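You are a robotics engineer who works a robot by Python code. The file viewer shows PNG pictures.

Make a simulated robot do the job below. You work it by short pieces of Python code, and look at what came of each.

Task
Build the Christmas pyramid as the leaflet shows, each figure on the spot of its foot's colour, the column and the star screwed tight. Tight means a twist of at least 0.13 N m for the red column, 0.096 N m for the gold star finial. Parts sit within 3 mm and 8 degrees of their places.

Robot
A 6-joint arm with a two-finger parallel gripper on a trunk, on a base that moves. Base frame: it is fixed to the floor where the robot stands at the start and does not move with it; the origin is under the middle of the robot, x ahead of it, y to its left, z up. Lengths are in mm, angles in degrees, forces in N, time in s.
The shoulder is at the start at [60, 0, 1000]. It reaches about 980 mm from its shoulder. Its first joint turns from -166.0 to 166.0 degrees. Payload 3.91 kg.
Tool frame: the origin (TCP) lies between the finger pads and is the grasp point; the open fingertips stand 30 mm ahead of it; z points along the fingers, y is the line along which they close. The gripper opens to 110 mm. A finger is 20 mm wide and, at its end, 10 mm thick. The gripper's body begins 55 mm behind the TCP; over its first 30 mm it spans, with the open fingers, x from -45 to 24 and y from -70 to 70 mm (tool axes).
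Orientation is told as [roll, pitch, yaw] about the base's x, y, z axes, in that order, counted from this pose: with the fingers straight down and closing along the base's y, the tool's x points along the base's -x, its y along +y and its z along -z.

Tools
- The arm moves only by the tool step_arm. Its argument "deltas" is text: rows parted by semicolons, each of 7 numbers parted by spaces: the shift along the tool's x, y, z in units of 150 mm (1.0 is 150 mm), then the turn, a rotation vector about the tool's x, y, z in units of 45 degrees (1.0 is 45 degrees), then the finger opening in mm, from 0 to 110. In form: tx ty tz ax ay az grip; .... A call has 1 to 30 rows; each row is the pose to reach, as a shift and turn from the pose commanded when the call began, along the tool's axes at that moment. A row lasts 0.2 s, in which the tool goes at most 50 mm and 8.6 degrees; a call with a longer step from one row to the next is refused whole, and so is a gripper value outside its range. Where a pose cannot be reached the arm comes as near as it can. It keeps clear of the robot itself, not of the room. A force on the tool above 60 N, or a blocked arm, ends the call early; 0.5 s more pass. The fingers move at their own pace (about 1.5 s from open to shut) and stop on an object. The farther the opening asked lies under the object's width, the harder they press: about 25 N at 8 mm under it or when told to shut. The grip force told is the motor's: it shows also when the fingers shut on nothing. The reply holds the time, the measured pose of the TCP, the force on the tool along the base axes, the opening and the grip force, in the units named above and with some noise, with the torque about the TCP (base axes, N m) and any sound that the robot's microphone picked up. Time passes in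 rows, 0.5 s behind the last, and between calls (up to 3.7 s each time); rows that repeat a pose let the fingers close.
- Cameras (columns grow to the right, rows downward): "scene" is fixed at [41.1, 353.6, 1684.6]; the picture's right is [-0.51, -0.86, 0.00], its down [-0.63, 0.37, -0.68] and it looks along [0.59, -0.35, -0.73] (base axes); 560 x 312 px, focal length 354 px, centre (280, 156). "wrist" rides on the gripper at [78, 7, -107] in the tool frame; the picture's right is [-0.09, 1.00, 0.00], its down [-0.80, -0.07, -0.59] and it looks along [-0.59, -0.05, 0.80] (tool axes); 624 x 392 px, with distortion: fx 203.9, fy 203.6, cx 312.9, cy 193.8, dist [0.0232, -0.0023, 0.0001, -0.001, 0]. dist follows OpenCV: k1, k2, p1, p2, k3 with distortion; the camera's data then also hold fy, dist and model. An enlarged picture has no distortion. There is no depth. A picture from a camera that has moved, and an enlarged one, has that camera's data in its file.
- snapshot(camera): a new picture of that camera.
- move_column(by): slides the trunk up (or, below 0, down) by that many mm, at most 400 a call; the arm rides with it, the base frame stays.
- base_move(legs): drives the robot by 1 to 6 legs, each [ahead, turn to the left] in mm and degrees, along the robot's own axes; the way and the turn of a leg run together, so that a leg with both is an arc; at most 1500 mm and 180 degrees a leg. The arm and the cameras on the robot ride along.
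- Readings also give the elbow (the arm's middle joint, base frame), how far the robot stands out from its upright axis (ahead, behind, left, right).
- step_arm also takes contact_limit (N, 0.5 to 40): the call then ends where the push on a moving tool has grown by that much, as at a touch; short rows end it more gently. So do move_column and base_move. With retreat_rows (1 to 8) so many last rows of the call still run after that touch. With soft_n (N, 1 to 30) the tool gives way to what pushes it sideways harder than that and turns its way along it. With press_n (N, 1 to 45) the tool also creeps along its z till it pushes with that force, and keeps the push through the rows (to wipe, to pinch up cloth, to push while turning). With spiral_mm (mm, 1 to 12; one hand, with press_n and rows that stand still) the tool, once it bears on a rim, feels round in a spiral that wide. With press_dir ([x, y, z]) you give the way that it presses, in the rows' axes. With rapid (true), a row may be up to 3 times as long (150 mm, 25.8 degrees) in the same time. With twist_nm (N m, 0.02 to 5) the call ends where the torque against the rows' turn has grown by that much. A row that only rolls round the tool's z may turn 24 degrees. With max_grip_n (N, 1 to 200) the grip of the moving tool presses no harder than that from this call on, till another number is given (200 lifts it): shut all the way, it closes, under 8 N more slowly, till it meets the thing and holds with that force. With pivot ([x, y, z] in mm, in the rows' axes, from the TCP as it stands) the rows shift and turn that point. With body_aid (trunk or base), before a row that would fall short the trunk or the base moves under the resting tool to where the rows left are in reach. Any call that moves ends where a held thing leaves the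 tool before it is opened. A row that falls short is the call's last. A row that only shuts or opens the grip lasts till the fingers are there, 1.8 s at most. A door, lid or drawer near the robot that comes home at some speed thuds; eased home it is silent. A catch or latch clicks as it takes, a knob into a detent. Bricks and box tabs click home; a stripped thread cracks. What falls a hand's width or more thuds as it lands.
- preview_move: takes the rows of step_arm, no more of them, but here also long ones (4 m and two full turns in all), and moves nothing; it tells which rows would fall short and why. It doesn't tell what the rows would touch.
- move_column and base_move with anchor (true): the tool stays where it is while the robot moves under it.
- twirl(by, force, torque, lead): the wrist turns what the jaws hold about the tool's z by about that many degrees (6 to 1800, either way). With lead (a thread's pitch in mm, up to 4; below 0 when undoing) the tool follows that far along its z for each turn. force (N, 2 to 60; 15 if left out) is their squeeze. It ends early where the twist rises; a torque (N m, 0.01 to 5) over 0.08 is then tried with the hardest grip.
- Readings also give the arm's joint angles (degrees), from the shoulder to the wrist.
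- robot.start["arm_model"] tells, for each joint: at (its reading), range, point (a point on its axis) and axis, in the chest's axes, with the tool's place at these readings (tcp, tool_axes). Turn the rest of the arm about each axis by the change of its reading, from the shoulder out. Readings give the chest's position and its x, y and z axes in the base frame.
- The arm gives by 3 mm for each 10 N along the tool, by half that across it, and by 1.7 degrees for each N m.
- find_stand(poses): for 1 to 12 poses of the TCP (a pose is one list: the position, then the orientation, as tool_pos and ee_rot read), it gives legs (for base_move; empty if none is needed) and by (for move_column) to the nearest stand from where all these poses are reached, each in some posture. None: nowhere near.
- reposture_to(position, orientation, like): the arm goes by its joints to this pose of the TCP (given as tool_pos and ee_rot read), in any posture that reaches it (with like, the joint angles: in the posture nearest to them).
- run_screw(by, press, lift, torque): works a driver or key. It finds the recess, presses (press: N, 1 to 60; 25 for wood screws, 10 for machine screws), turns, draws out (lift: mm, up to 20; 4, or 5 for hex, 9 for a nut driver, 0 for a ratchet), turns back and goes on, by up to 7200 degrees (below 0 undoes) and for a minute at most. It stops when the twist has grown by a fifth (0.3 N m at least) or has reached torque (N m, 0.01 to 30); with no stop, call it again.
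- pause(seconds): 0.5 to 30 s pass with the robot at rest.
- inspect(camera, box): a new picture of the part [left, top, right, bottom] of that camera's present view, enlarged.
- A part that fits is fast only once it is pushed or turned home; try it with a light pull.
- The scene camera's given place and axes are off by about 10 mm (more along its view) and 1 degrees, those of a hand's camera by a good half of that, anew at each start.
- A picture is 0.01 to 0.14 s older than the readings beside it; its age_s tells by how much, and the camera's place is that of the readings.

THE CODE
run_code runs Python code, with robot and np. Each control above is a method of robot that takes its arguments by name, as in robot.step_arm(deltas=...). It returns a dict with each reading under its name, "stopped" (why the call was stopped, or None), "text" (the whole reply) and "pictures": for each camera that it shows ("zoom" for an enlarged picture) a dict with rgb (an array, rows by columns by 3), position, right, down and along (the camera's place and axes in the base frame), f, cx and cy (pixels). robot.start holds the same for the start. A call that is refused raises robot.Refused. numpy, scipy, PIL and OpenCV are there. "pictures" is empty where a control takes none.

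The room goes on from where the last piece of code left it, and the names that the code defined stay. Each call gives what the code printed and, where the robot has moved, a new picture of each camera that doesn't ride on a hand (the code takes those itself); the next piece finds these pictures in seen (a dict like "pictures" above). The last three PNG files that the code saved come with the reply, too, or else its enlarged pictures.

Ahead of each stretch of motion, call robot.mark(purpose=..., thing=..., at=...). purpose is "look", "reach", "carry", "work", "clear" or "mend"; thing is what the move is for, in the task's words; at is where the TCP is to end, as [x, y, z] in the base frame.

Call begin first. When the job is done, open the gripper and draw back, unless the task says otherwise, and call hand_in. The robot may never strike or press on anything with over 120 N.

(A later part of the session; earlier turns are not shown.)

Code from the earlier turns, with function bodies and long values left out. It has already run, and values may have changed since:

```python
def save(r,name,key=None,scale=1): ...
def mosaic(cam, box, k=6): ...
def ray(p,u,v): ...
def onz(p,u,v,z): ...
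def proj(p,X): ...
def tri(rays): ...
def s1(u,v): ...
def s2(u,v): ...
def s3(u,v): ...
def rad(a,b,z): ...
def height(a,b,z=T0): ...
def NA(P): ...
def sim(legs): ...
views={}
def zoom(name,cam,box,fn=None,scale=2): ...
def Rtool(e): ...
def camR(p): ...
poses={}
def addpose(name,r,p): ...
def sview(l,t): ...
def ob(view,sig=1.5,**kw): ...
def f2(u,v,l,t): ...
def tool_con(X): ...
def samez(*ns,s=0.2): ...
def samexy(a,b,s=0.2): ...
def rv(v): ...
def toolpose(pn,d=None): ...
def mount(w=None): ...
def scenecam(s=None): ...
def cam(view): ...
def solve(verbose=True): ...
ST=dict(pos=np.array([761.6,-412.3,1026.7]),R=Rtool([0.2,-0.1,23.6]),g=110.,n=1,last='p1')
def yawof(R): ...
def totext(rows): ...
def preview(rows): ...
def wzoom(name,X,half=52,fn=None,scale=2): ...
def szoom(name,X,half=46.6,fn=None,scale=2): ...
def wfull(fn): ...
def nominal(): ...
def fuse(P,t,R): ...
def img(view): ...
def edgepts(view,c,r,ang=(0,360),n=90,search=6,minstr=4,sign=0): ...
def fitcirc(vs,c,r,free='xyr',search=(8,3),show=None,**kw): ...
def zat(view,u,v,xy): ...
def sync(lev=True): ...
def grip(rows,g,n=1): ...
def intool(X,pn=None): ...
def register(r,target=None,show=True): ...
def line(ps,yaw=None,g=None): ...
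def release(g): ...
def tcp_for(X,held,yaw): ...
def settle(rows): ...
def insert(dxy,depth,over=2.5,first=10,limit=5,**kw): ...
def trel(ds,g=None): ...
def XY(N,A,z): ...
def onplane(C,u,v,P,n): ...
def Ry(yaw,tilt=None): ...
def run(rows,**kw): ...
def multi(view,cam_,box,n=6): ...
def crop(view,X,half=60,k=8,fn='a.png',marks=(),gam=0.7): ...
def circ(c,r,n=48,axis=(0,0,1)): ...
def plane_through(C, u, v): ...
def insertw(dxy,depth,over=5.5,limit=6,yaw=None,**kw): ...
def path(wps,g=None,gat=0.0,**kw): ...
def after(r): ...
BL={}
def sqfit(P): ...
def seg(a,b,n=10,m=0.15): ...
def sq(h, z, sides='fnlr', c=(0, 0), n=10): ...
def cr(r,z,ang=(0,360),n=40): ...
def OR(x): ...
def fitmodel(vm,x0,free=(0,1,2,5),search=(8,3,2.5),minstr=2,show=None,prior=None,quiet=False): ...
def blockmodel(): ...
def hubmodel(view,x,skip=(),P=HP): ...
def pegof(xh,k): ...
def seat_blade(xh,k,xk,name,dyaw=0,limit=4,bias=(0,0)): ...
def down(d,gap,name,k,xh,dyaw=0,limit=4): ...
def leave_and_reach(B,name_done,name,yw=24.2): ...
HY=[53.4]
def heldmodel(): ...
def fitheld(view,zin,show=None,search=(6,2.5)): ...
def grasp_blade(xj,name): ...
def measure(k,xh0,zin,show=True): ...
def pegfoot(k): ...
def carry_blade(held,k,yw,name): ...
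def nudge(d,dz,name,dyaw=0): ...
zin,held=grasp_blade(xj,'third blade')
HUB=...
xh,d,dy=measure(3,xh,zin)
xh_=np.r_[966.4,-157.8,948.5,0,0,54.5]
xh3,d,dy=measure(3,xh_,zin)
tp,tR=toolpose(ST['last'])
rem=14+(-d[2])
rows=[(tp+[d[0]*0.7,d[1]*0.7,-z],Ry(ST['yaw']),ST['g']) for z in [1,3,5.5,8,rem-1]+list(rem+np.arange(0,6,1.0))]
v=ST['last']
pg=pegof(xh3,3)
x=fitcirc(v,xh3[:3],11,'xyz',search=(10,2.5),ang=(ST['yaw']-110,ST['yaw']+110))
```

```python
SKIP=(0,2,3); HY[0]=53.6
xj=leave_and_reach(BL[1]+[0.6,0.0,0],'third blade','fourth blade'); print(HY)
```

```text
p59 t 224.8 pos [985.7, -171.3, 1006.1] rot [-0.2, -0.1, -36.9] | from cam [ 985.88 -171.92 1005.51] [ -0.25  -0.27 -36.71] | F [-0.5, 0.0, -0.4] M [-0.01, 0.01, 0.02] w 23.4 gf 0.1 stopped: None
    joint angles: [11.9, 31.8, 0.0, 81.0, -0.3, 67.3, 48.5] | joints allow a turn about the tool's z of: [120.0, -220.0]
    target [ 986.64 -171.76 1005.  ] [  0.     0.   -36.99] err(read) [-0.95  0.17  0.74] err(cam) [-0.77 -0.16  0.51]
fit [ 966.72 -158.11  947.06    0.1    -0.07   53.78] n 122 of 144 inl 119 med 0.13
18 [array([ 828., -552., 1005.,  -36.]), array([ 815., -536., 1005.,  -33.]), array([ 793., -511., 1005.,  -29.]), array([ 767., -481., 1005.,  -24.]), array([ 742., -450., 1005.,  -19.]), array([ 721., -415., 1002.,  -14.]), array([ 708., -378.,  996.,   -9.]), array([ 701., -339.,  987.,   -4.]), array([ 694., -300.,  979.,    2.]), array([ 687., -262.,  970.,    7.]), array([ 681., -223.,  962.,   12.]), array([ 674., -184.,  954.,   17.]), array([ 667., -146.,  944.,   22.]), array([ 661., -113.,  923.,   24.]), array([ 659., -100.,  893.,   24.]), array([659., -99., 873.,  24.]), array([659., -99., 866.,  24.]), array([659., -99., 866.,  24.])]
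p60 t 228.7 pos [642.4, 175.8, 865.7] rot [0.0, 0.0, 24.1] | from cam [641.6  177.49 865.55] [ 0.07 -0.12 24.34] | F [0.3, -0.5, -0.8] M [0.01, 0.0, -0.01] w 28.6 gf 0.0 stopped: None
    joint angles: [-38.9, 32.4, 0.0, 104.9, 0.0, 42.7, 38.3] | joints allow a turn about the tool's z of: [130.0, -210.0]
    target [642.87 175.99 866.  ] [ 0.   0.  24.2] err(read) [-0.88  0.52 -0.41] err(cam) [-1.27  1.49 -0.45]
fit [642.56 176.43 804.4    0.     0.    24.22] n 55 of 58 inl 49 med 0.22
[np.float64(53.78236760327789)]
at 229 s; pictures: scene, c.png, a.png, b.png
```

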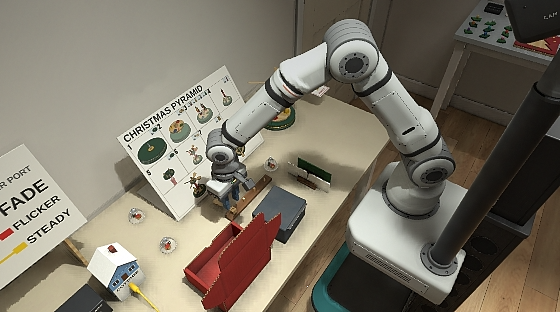

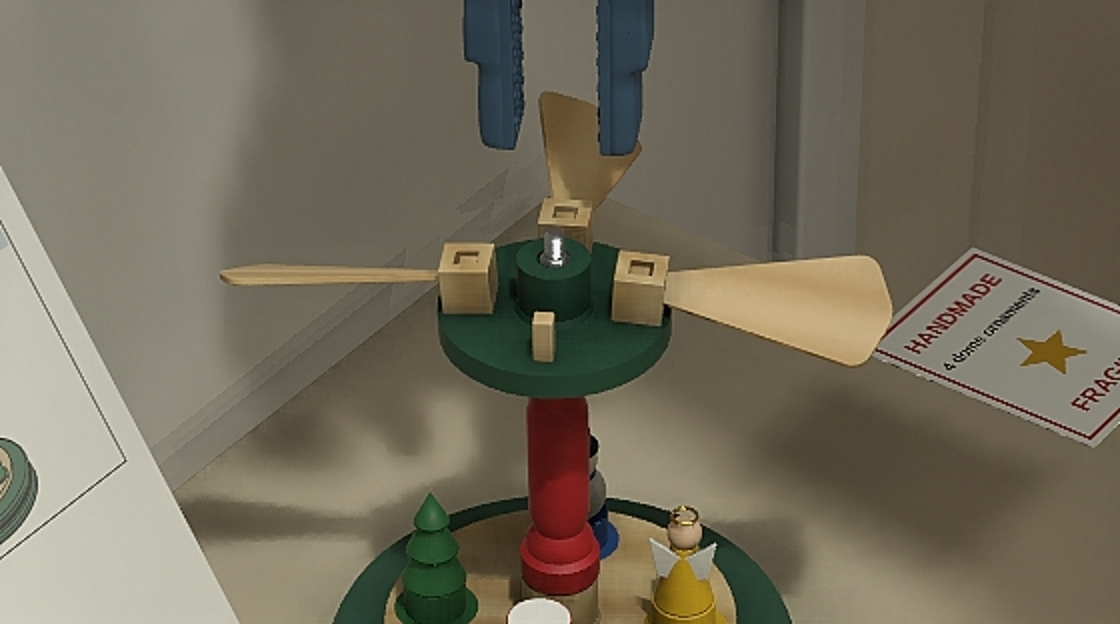

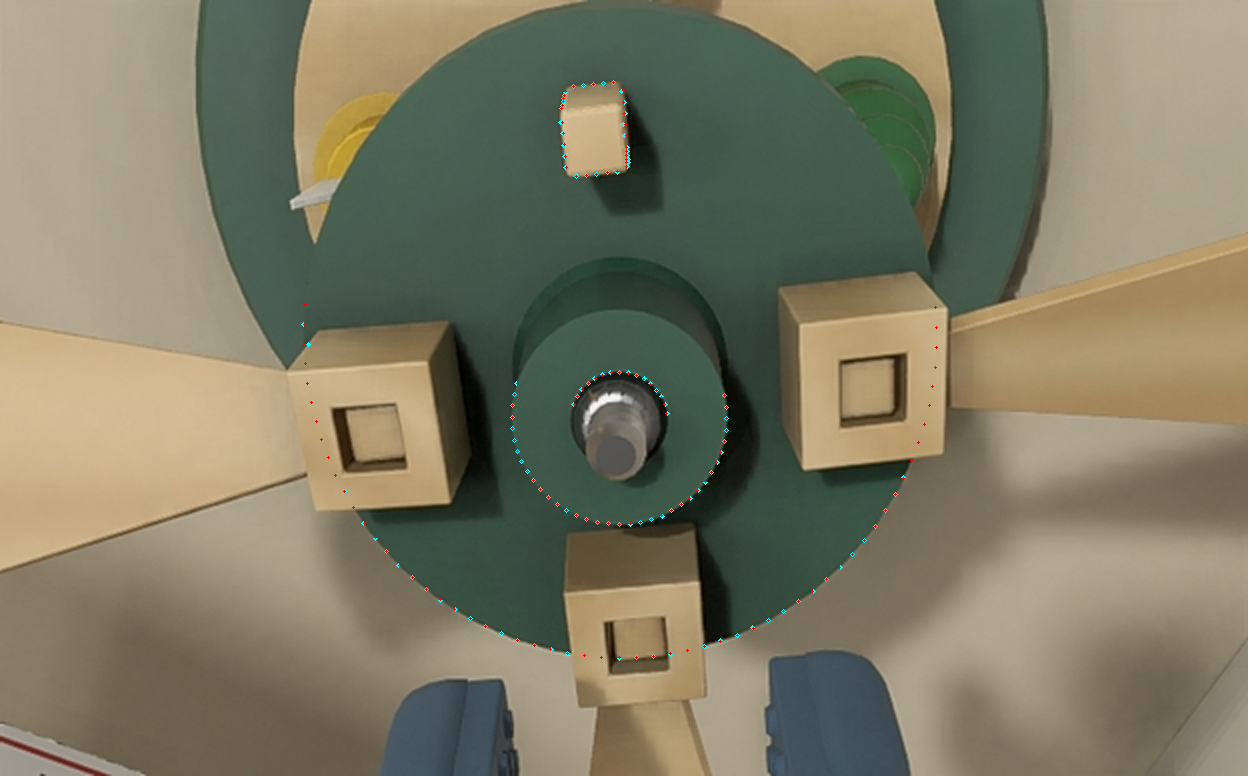

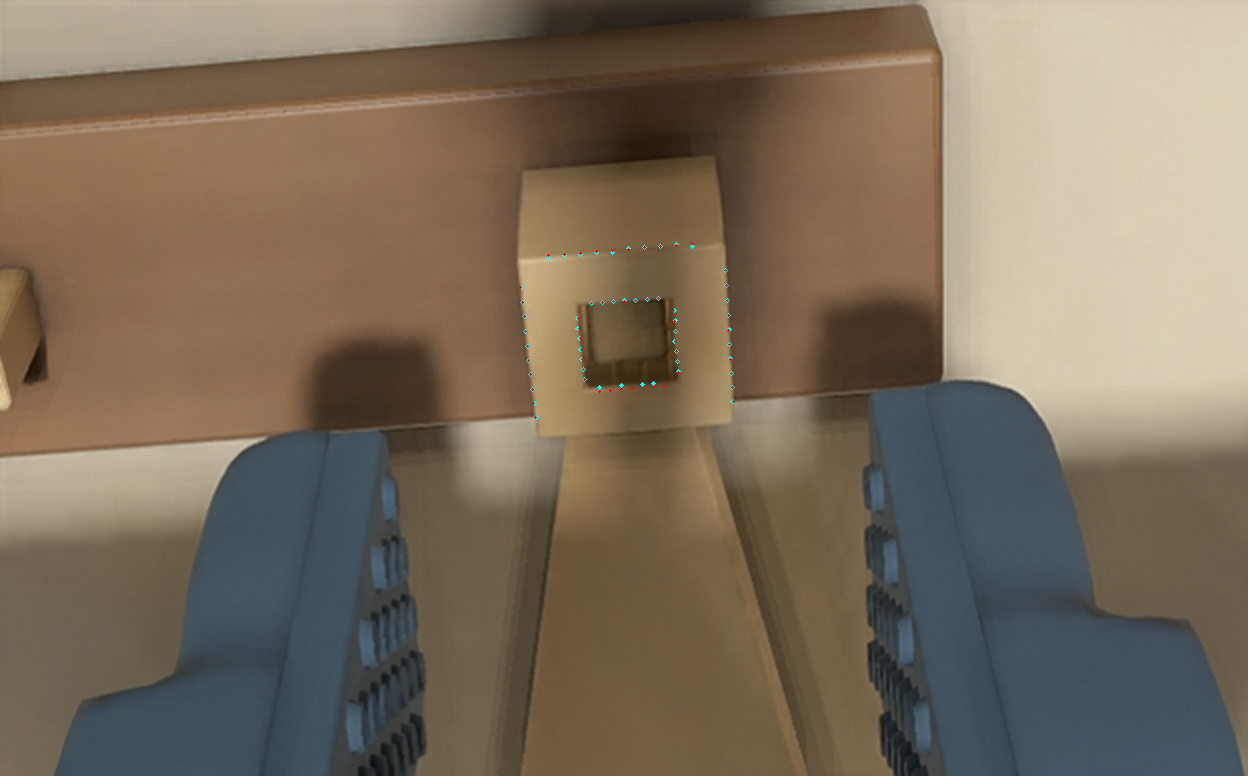

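```python
zin,held=grasp_blade(xj,'fourth blade')
ok=14<poses[ST['last']]['r']['gripper_width']<15.3 and np.abs(held[:2]).max()<2.8
if ok:
    xh0=carry_blade(held+[1.4,0,0],1,HY[0]+90,'fourth blade')
    xh0[:2]+=-1.4*Ry(ST['yaw'])[:2,0]
    xh,d,dy=measure(1,xh0,zin)
```

```text
p61 t 230.7 pos [644.0, 176.4, 822.7] rot [0.0, 0.0, 24.1] | from cam [643.32 177.   821.62] [-0.11 -0.15 24.26] | F [0.8, -0.7, 1.6] M [-0.03, 0.0, -0.01] w 14.5 gf 18.8 stopped: None
    mean force: [0.05, -0.28, 1.08] | joint angles: [-38.9, 36.8, 0.0, 105.6, -0.1, 37.6, 38.3] | joints allow a turn about the tool's z of: [130.0, -210.0]
    target [642.56 176.43 821.  ] [ 0.    0.   24.22] err(read) [1.03 0.23 1.1 ] err(cam) [0.76 0.56 0.62]
fit [643.91 176.68 804.2    0.     1.39  24.29] n 64 of 72 inl 57 med 0.25
  top in tool [-0.27 -0.1  17.91] bottom [ 0.13 -0.08 33.5 ] pitch 1.4684005271549951 dyaw 0.10730289021140038
23 [array([659., -99., 826.,  24.]), array([659., -99., 838.,  24.]), array([659., -99., 857.,  24.]), array([659., -99., 885.,  27.]), array([ 661., -109.,  917.,   35.]), array([ 664., -135.,  937.,   43.]), array([ 668., -166.,  947.,   52.]), array([ 672., -198.,  956.,   60.]), array([ 676., -230.,  966.,   68.]), array([ 680., -262.,  975.,   76.]), array([ 684., -294.,  985.,   85.]), array([ 688., -326.,  994.,   93.]), array([ 692., -358., 1003.,  101.]), array([ 697., -390., 1013.,  110.]), array([ 709., -420., 1020.,  118.]), array([ 730., -446., 1024.,  126.]), array([ 755., -468., 1025.,  134.]), array([ 780., -489., 1026.,  143.]), array([ 800., -506., 1016.,  144.]), array([ 806., -511.,  998.,  144.]), array([ 806., -511.,  986.,  144.]), array([ 806., -511.,  983.,  144.]), array([ 806., -511.,  983.,  144.])]
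p62 t 235.6 pos [943.0, -140.1, 983.4] rot [0.1, -0.1, 143.5] | from cam [ 942.17 -139.05  982.45] [ -0.1    0.05 143.58] | F [0.2, 0.6, 1.0] M [-0.01, 0.03, -0.02] w 14.5 gf 19.0 stopped: None
    joint angles: [8.1, 28.2, 0.0, 90.9, 0.0, 60.8, -128.1] | joints allow a turn about the tool's z of: [300.0, -40.0]
    target [ 944.15 -141.1   982.5 ] [  0.     0.   143.78] err(read) [-1.65  1.51  0.47] err(cam) [-1.97  2.04 -0.05]
fit [ 964.38 -155.04  948.8    -0.24    0.08   53.22] n 80 of 132 inl 69 med 0.18
fit [ 942.23 -139.18  965.06    0.      1.99  143.84] n 69 of 72 inl 61 med 0.46
  top in tool [-0.44 -0.18 17.91] bottom [ 0.11 -0.18 33.5 ] pitch 2.018009436344848 dyaw 0.2959278307432953
offset in tool [ 1.21 -0.54  3.78] dyaw -0.6143827254657879
at 236 s; pictures: scene, b.png, a.png, c.png
```

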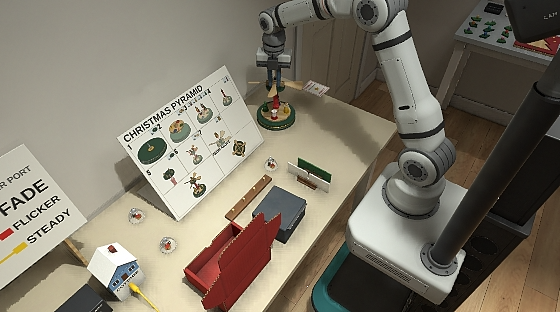

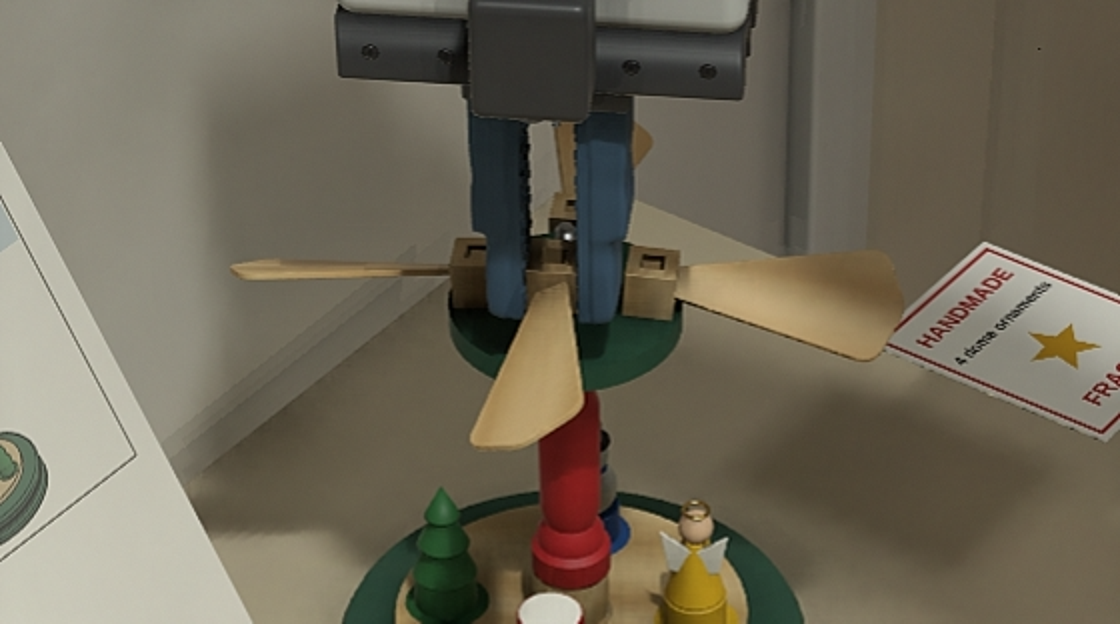

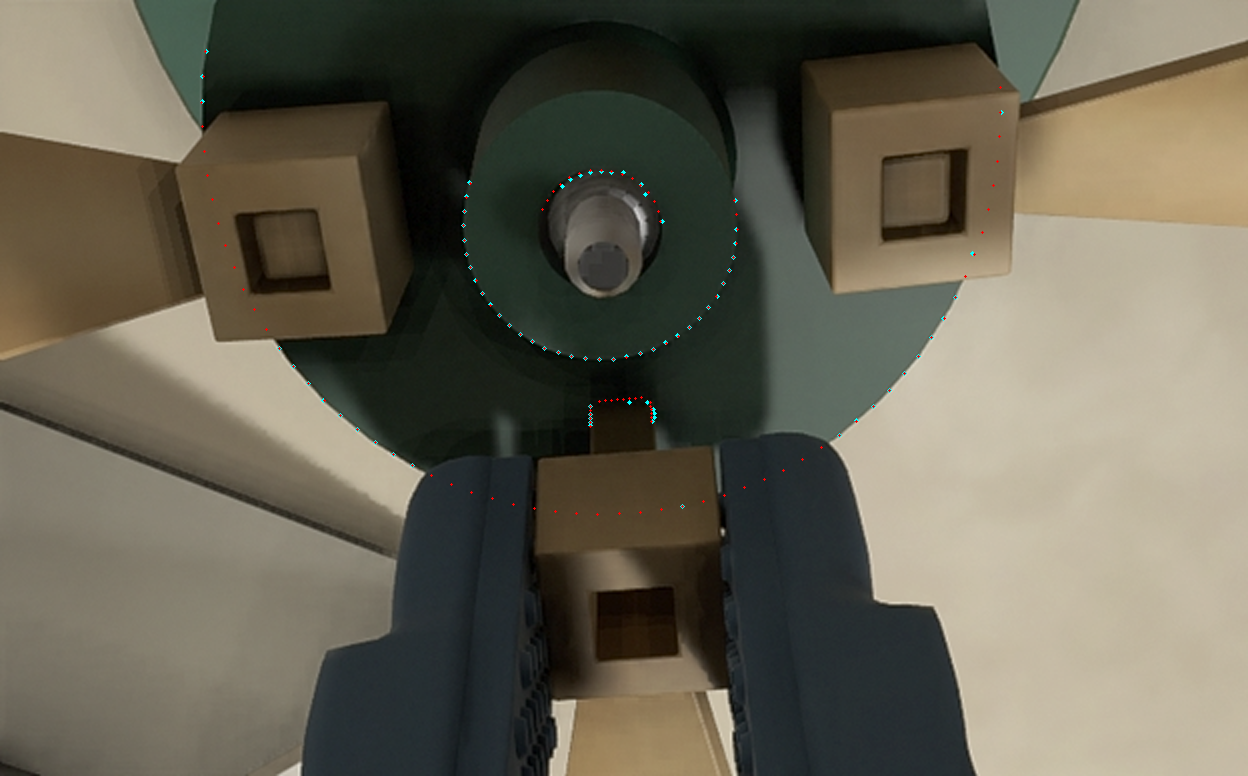

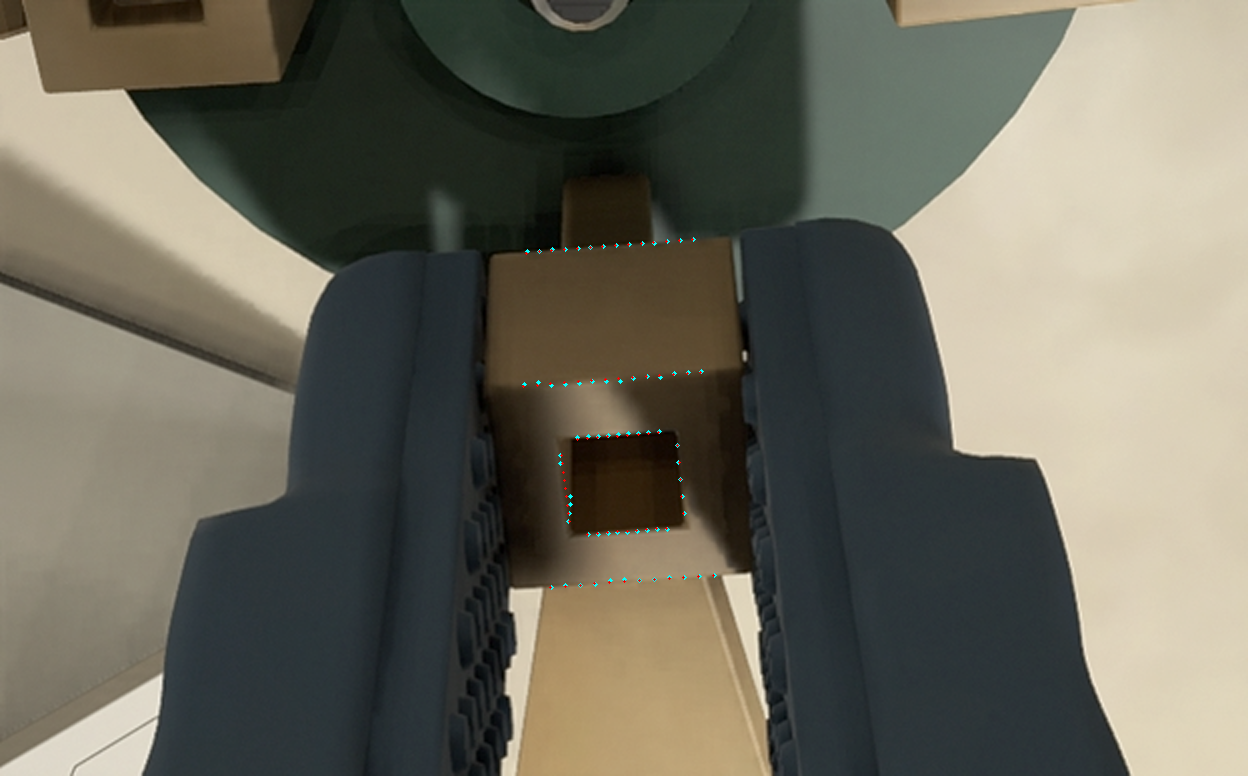

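```python
r=nudge(d*0.8,1.0,'fourth blade',dyaw=-0.3)
xh,d,dy=measure(1,xh,zin)
if np.linalg.norm(d[:2])<1.0:
    tp,tR=toolpose(ST['last']); gap=-d[2]; ST['pos']=tp.copy(); ST['R']=Ry(ST['yaw']); ST['yaw_next']=ST['yaw']
    zs=[z for z in [gap-3,gap-1.5,gap] if z>0.3]+[gap+1.5,gap+3.5,gap+6.5,gap+9.5,gap+12.5]+list(gap+np.arange(13.7,20,1.0))
    robot.mark(purpose='carry',thing='fourth blade',at=list(tp+[d[0],d[1],-gap-14]))
    r=run([(tp+[d[0]*.65,d[1]*.65,-z],Ry(ST['yaw']),ST['g']) for z in zs],contact_limit=5.5); print('down',tp[2]-toolpose(ST['last'])[0][2],'gap',gap,'seat',gap+14)
    v=ST['last']; pg=pegof(xh,1); wzoom(v,pg+0.35*(HUB-pg),72,'a.png'); szoom('s'+v,pg,fn='b.png')
```

```text
p63 t 236.1 pos [945.1, -140.4, 982.1] rot [0.1, -0.1, 143.5] | from cam [ 943.51 -139.51  981.11] [ -0.14  -0.07 143.61] | F [-0.1, 0.1, -0.2] M [-0.01, 0.0, 0.01] w 14.5 gf 19.3 stopped: None
    joint angles: [8.2, 28.3, 0.0, 90.8, 0.0, 60.9, -128.2] | joints allow a turn about the tool's z of: [300.0, -40.0]
    target [ 943.53 -139.82  981.97] [  0.     0.   143.48] err(read) [ 0.72 -0.19 -0.36] err(cam) [-0.02  0.3  -0.86]
fit [ 965.18 -155.02  947.35   -0.12    0.07   53.26] n 85 of 132 inl 78 med 0.13
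fit [ 943.93 -139.58  963.7     0.      2.27  143.53] n 68 of 72 inl 53 med 0.35
  top in tool [-0.49 -0.14 17.91] bottom [ 0.15 -0.14 33.49] pitch 2.350130447768117 dyaw -0.02811689192196809
offset in tool [ 0.16 -0.33  3.81] dyaw -0.26956748477192605
p64 t 238.0 pos [944.3, -141.3, 976.4] rot [0.1, -0.1, 143.5] | from cam [ 943.39 -140.    975.78] [  0.07  -0.07 143.49] | F [0.4, 0.1, 0.1] M [-0.01, 0.01, -0.04] w 14.5 gf 19.1 stopped: stopped in row 7: the force on the tool changed by as much as was asked; the commanded pose now lies on the row's line, as far along as the tool got
    joint angles: [8.2, 28.7, 0.0, 91.1, 0.0, 60.2, -128.2] | joints allow a turn about the tool's z of: [300.0, -40.0] | stopped in row 7: the force on the tool changed by as much as was asked; the commanded pose now lies on the row's line, as far along as the tool got
down 5.506190871877038 gap 3.814603143087197 seat 17.814603143087197
at 238 s; pictures: scene, c.png, a.png, b.png
```

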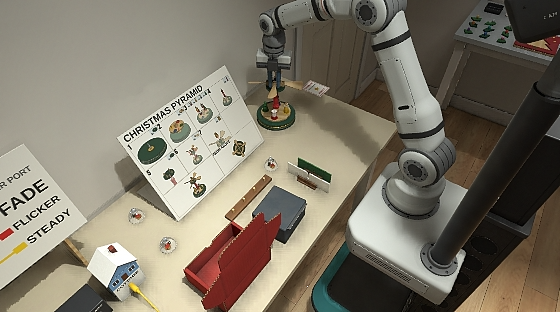

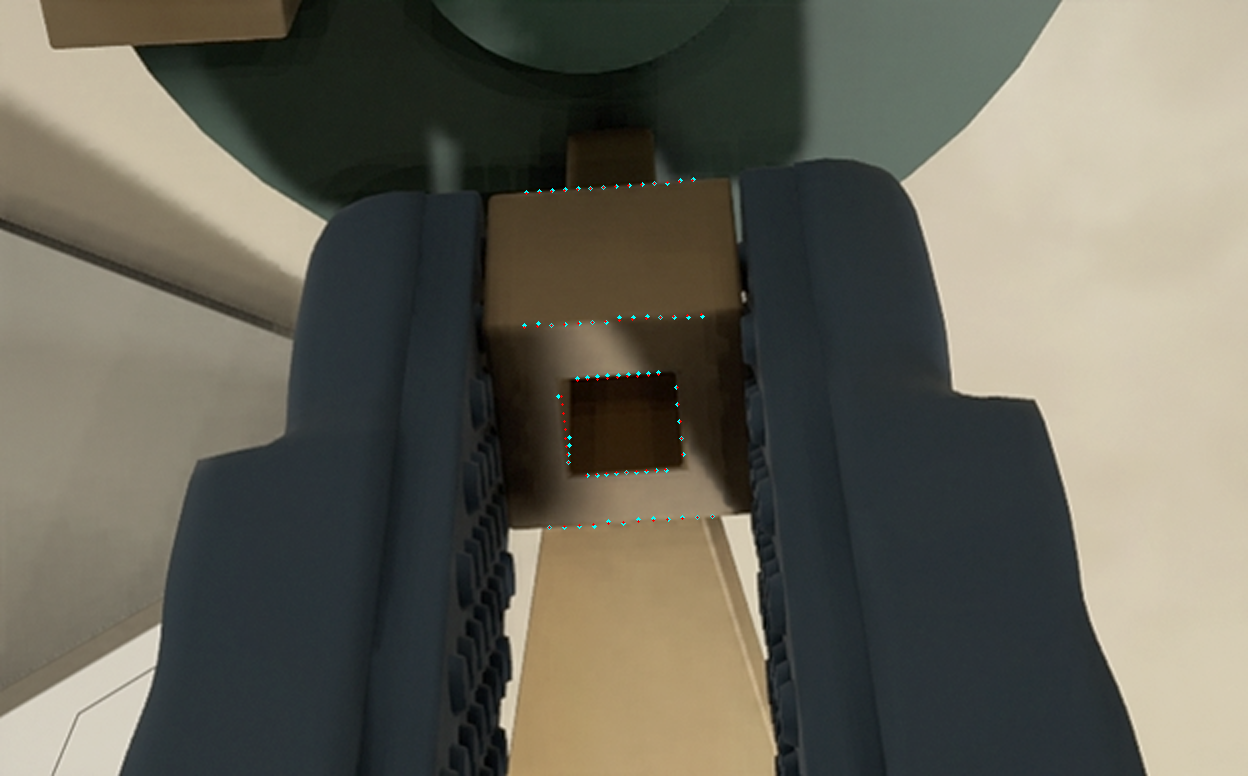

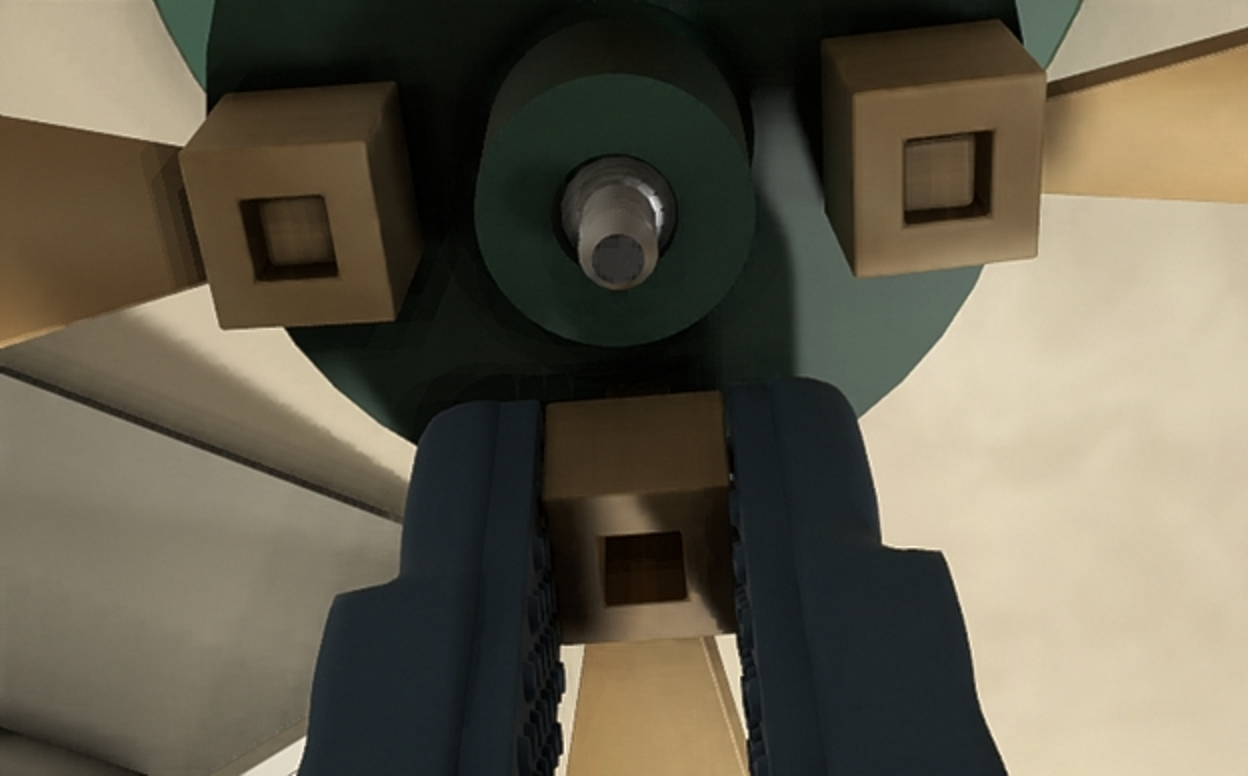

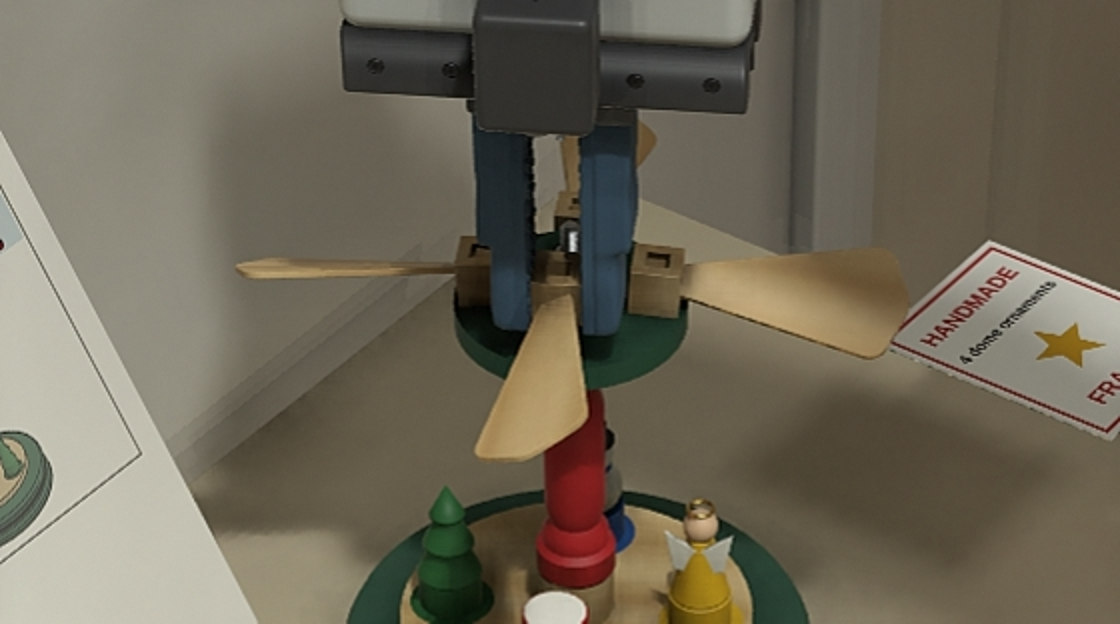

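```python
xh3,d,dy=measure(1,xh,zin)
print(xh3,d,dy)
print(ST['pos'],ST['yaw'],ST['g'])
```

```text
fit [ 964.46 -155.75  947.67   -0.07    0.18   53.66] n 82 of 132 inl 72 med 0.16
fit [ 943.44 -140.25  958.2     0.      2.46  143.43] n 68 of 72 inl 51 med 0.23
  top in tool [-0.52 -0.12 17.91] bottom [ 0.17 -0.15 33.49] pitch 2.542063044345128 dyaw -0.06703588734174559
offset in tool [-0.06  0.04 -2.03] dyaw 0.23054204960436664
[ 964.46 -155.75  947.67   -0.07    0.18   53.66] [-0.07 -0.    2.03] 0.23054204960436664
[ 943.61 -140.33  975.94] 143.48236760327788 6
at 238 s; pictures: b.png, a.png, c.png
```

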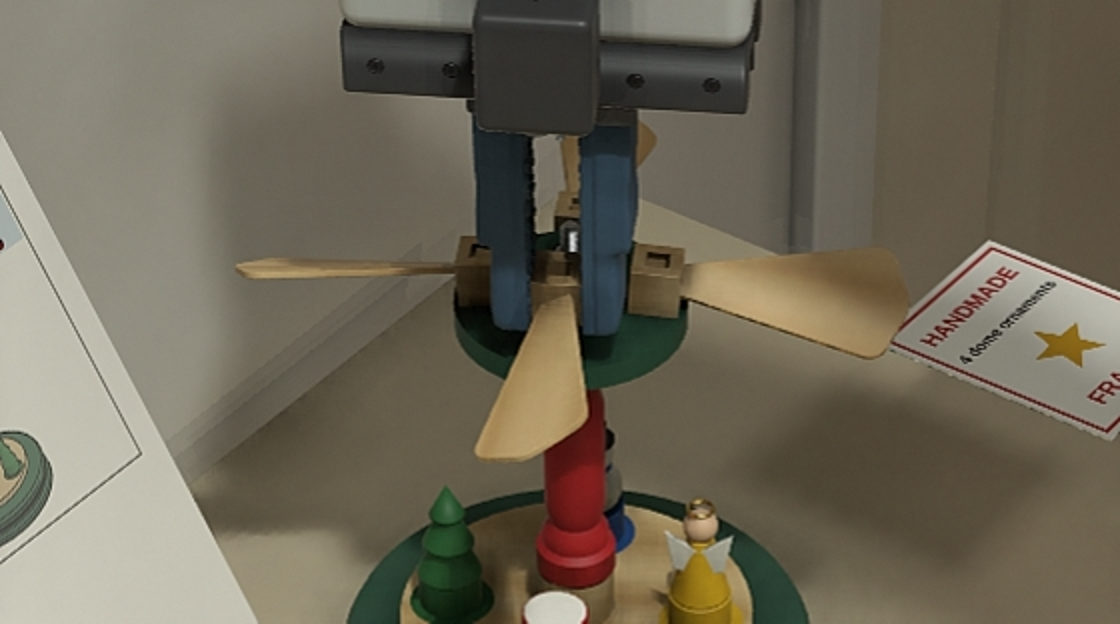

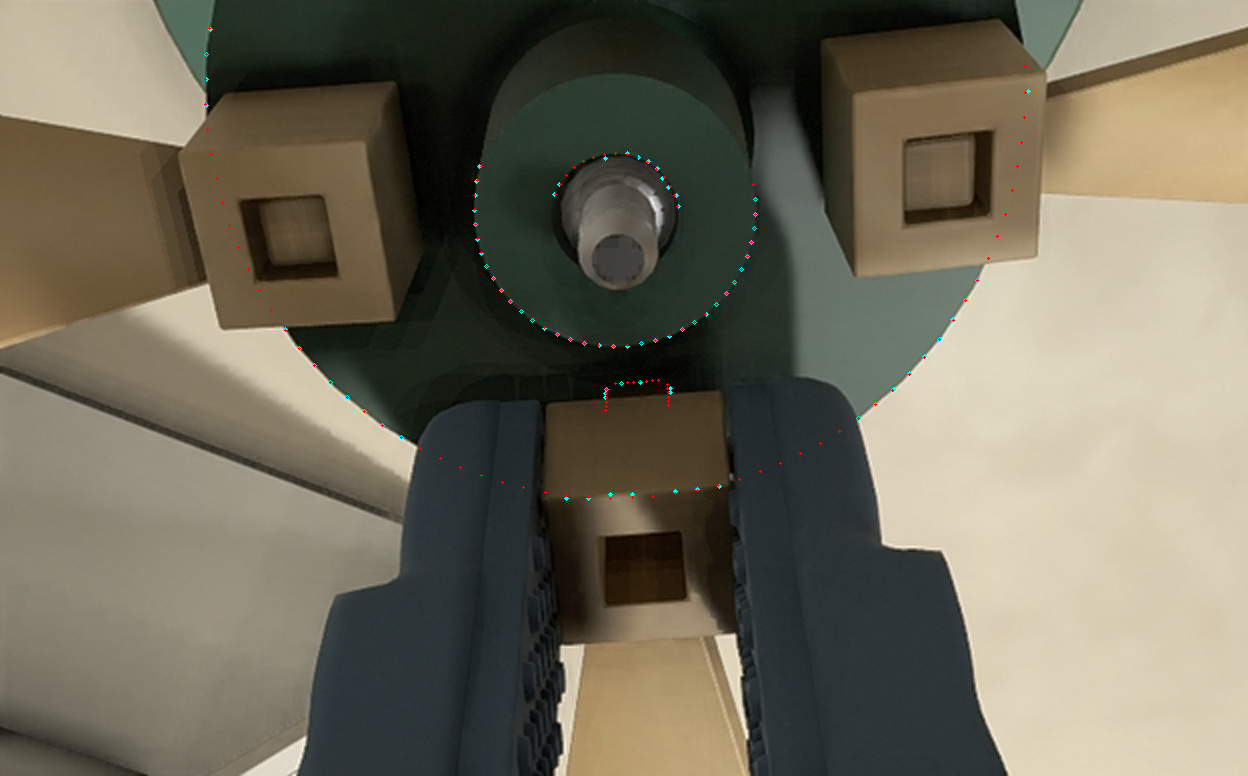

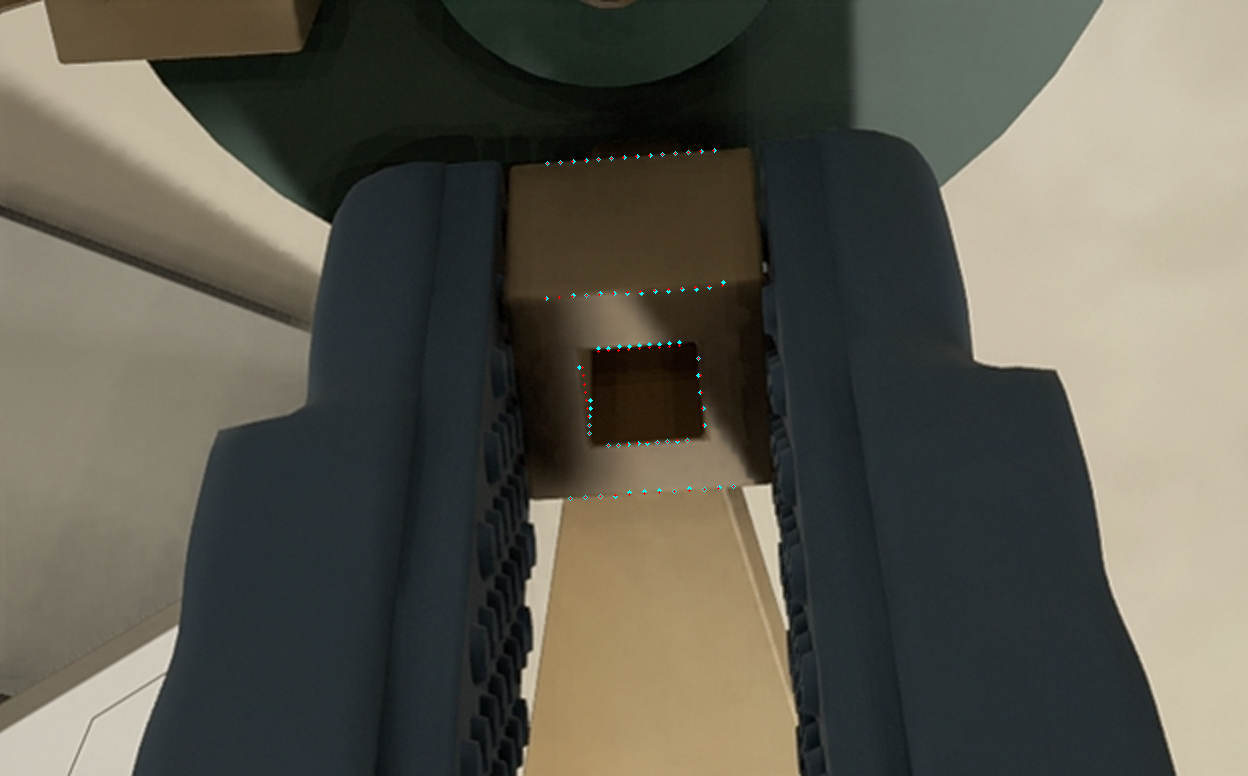

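```python
tp,tR=toolpose(ST['last']); ST['pos']=tp.copy(); ST['R']=Ry(ST['yaw']); yw=ST['yaw']; ST['yaw_next']=yw
rem=14-d[2]
zs=[1.2,2.7,4.5,7,9.5]+list(np.arange(rem-0.8,rem+5.5,1.0))
rows=[(tp+[0.2,-0.2,-z],Ry(yw),ST['g']) for z in zs]
robot.mark(purpose='carry',thing='fourth blade',at=list(tp+[0,0,-rem]))
r=run(rows,contact_limit=5.5); print('down',tp[2]-toolpose(ST['last'])[0][2],'of',rem)
v=ST['last']; pg=pegof(xh3,1); wzoom(v,pg+0.35*(HUB-pg),72); szoom('s'+v,pg,fn='b.png')
x=fitmodel([(v,hubmodel(v,xh3,skip=SKIP+(1,)))],xh3,free=range(5),search=(12,6,2.5),show='a.png',prior={3:(0,3),4:(0,3)})
print('peg top in tool',intool(pegof(x,1)))
```

```text
p65 t 241.0 pos [945.4, -140.3, 963.1] rot [0.1, -0.1, 143.5] | from cam [ 943.4  -141.15  962.85] [  0.04  -0.04 143.56] | F [-0.1, 0.0, 0.3] M [-0.01, 0.01, -0.02] w 14.5 gf 18.8 stopped: stopped in row 12: the force on the tool changed by as much as was asked; the commanded pose now lies on the row's line, as far along as the tool got
    joint angles: [8.2, 29.5, 0.0, 92.0, 0.0, 58.4, -128.3] | joints allow a turn about the tool's z of: [300.0, -40.0] | stopped in row 12: the force on the tool changed by as much as was asked; the commanded pose now lies on the row's line, as far along as the tool got
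down 13.10754666751393 of 11.971400651768931
fit [ 965.55 -156.23  947.72   -0.12    0.15   53.66] n 79 of 112 inl 77 med 0.17
peg top in tool [ 0.78 -0.07 18.33]
at 241 s; pictures: scene, b.png, a.png
```

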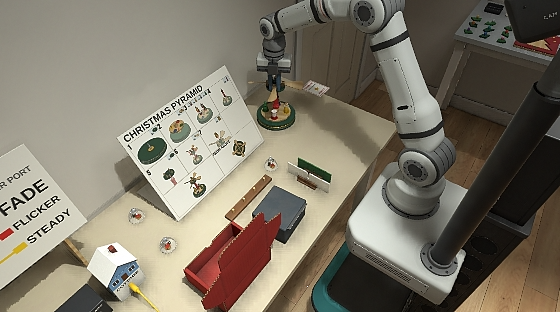

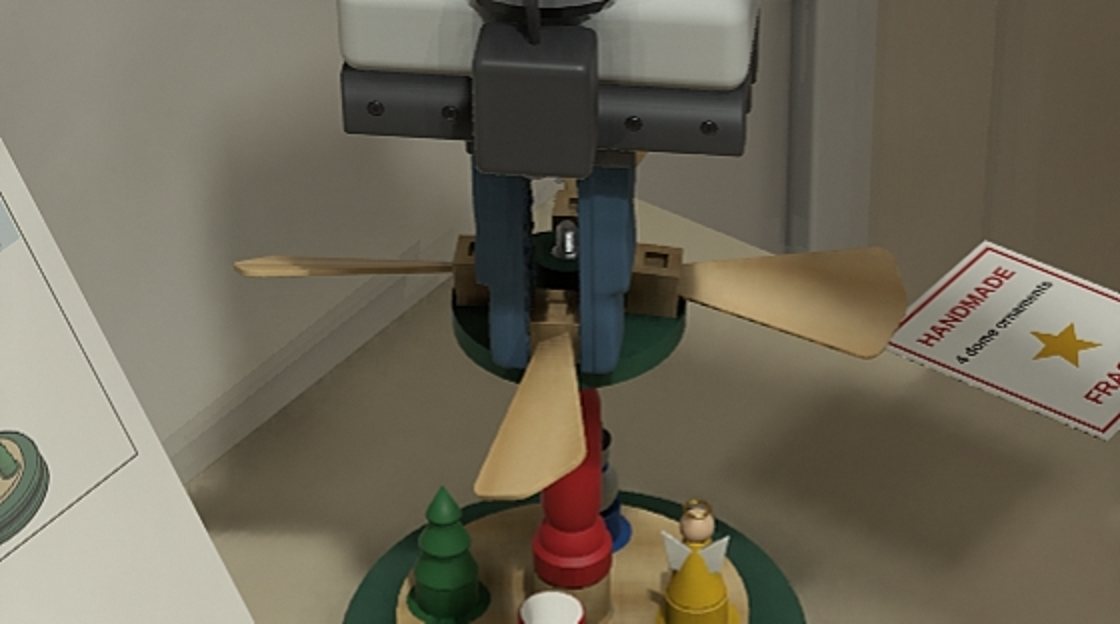

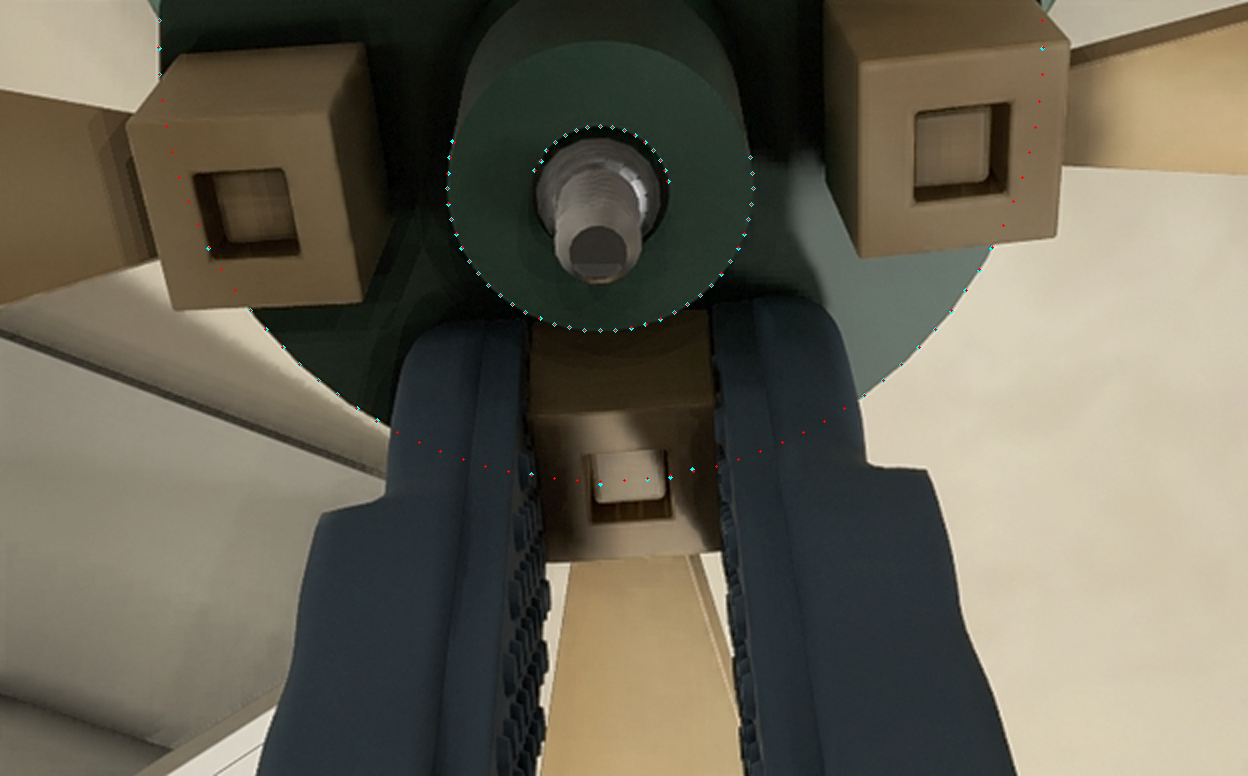

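```python
ST0=np.array([1142,-255,795.])
for nme in views:
    try:
        C=cam(nme); u=proj(C,ST0)/views[nme].get('sc',2); H_,W_=views[nme]['rgb'].shape[:2]
        dd=(ST0-C['position'])@C['along']
        if dd>0 and 10<u[0]<W_-10 and 10<u[1]<H_-10: print(nme,np.round(u),'px/mm',round(C['f']/views[nme].get('sc',2)/dd,2),np.round(C['position']))
    except Exception as e: print(nme,'err',e)
```

```text
body [317. 203.] px/mm 0.55 [ 691. -439. 1130.]
m1 err 'rgb'
m2 err 'rgb'
m3 err 'rgb'
m4 err 'rgb'
m6 err 'rgb'
s2_base [281.  24.] px/mm 1.42 [  46.  356. 1675.]
s4_hand [280.  32.] px/mm 1.42 [  46.  356. 1675.]
s20 [270.  60.] px/mm 1.42 [  46.  356. 1675.]
s21 [270.  48.] px/mm 1.42 [  46.  356. 1675.]
s25 [343.  26.] px/mm 1.42 [  46.  356. 1675.]
s26 [343.  13.] px/mm 1.42 [  46.  356. 1675.]
s30 [280.  53.] px/mm 1.42 [  46.  356. 1675.]
s31 [280.  53.] px/mm 1.42 [  46.  356. 1675.]
s32 [280.  53.] px/mm 1.42 [  46.  356. 1675.]
s33 [280.  53.] px/mm 1.42 [  46.  356. 1675.]
s34 [281. 106.] px/mm 1.42 [  46.  356. 1675.]
p37 [158. 348.] px/mm 1.42 [ 890. -161. 1114.]
s37 [282. 176.] px/mm 1.42 [  46.  356. 1675.]
p37star [306. 196.] px/mm 2.99 [ 890. -161. 1114.]
p38 [ 62. 361.] px/mm 2.28 [ 890. -162. 1070.]
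s38 [281. 147.] px/mm 1.42 [  46.  356. 1675.]
s39 [281. 147.] px/mm 1.42 [  46.  356. 1675.]
sp42 [325. 171.] px/mm 1.42 [  46.  356. 1675.]
sp43 [325. 171.] px/mm 1.41 [  46.  356. 1675.]
sp45 [324. 171.] px/mm 1.41 [  46.  356. 1675.]
sp46 [281. 144.] px/mm 1.42 [  46.  356. 1675.]
sp49 [239. 165.] px/mm 1.42 [  46.  356. 1675.]
sp50 [234. 164.] px/mm 1.42 [  46.  356. 1675.]
sp51 [233. 165.] px/mm 1.42 [  46.  356. 1675.]
sp52 [281. 144.] px/mm 1.41 [  46.  356. 1675.]
sp55 [274. 194.] px/mm 1.42 [  46.  356. 1675.]
sp56 [272. 193.] px/mm 1.41 [  46.  356. 1675.]
sp57 [275. 194.] px/mm 1.42 [  46.  356. 1675.]
p57b [438. 373.] px/mm 3.24 [ 929. -123. 1079.]
sp58 [274. 193.] px/mm 1.42 [  46.  356. 1675.]
sp59 [280. 144.] px/mm 1.41 [  46.  356. 1675.]
sp62 [285. 141.] px/mm 1.42 [  46.  356. 1675.]
sp63 [287. 141.] px/mm 1.42 [  46.  356. 1675.]
sp64 [287. 140.] px/mm 1.42 [  46.  356. 1675.]
sp65 [286. 140.] px/mm 1.42 [  46.  356. 1675.]
at 241 s; pictures: none, as the robot has not moved
```

```python
crop('p37star',ST0,half=100,k=6,fn='a.png',marks=[(ST0,(255,0,0))])
crop('s25',ST0,half=45,k=12,fn='b.png',marks=[(ST0,(255,0,0))])
crop('s37',ST0,half=45,k=12,fn='c.png',marks=[(ST0,(255,0,0))])
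```

```text
at 241 s; pictures: a.png, b.png, c.png
```

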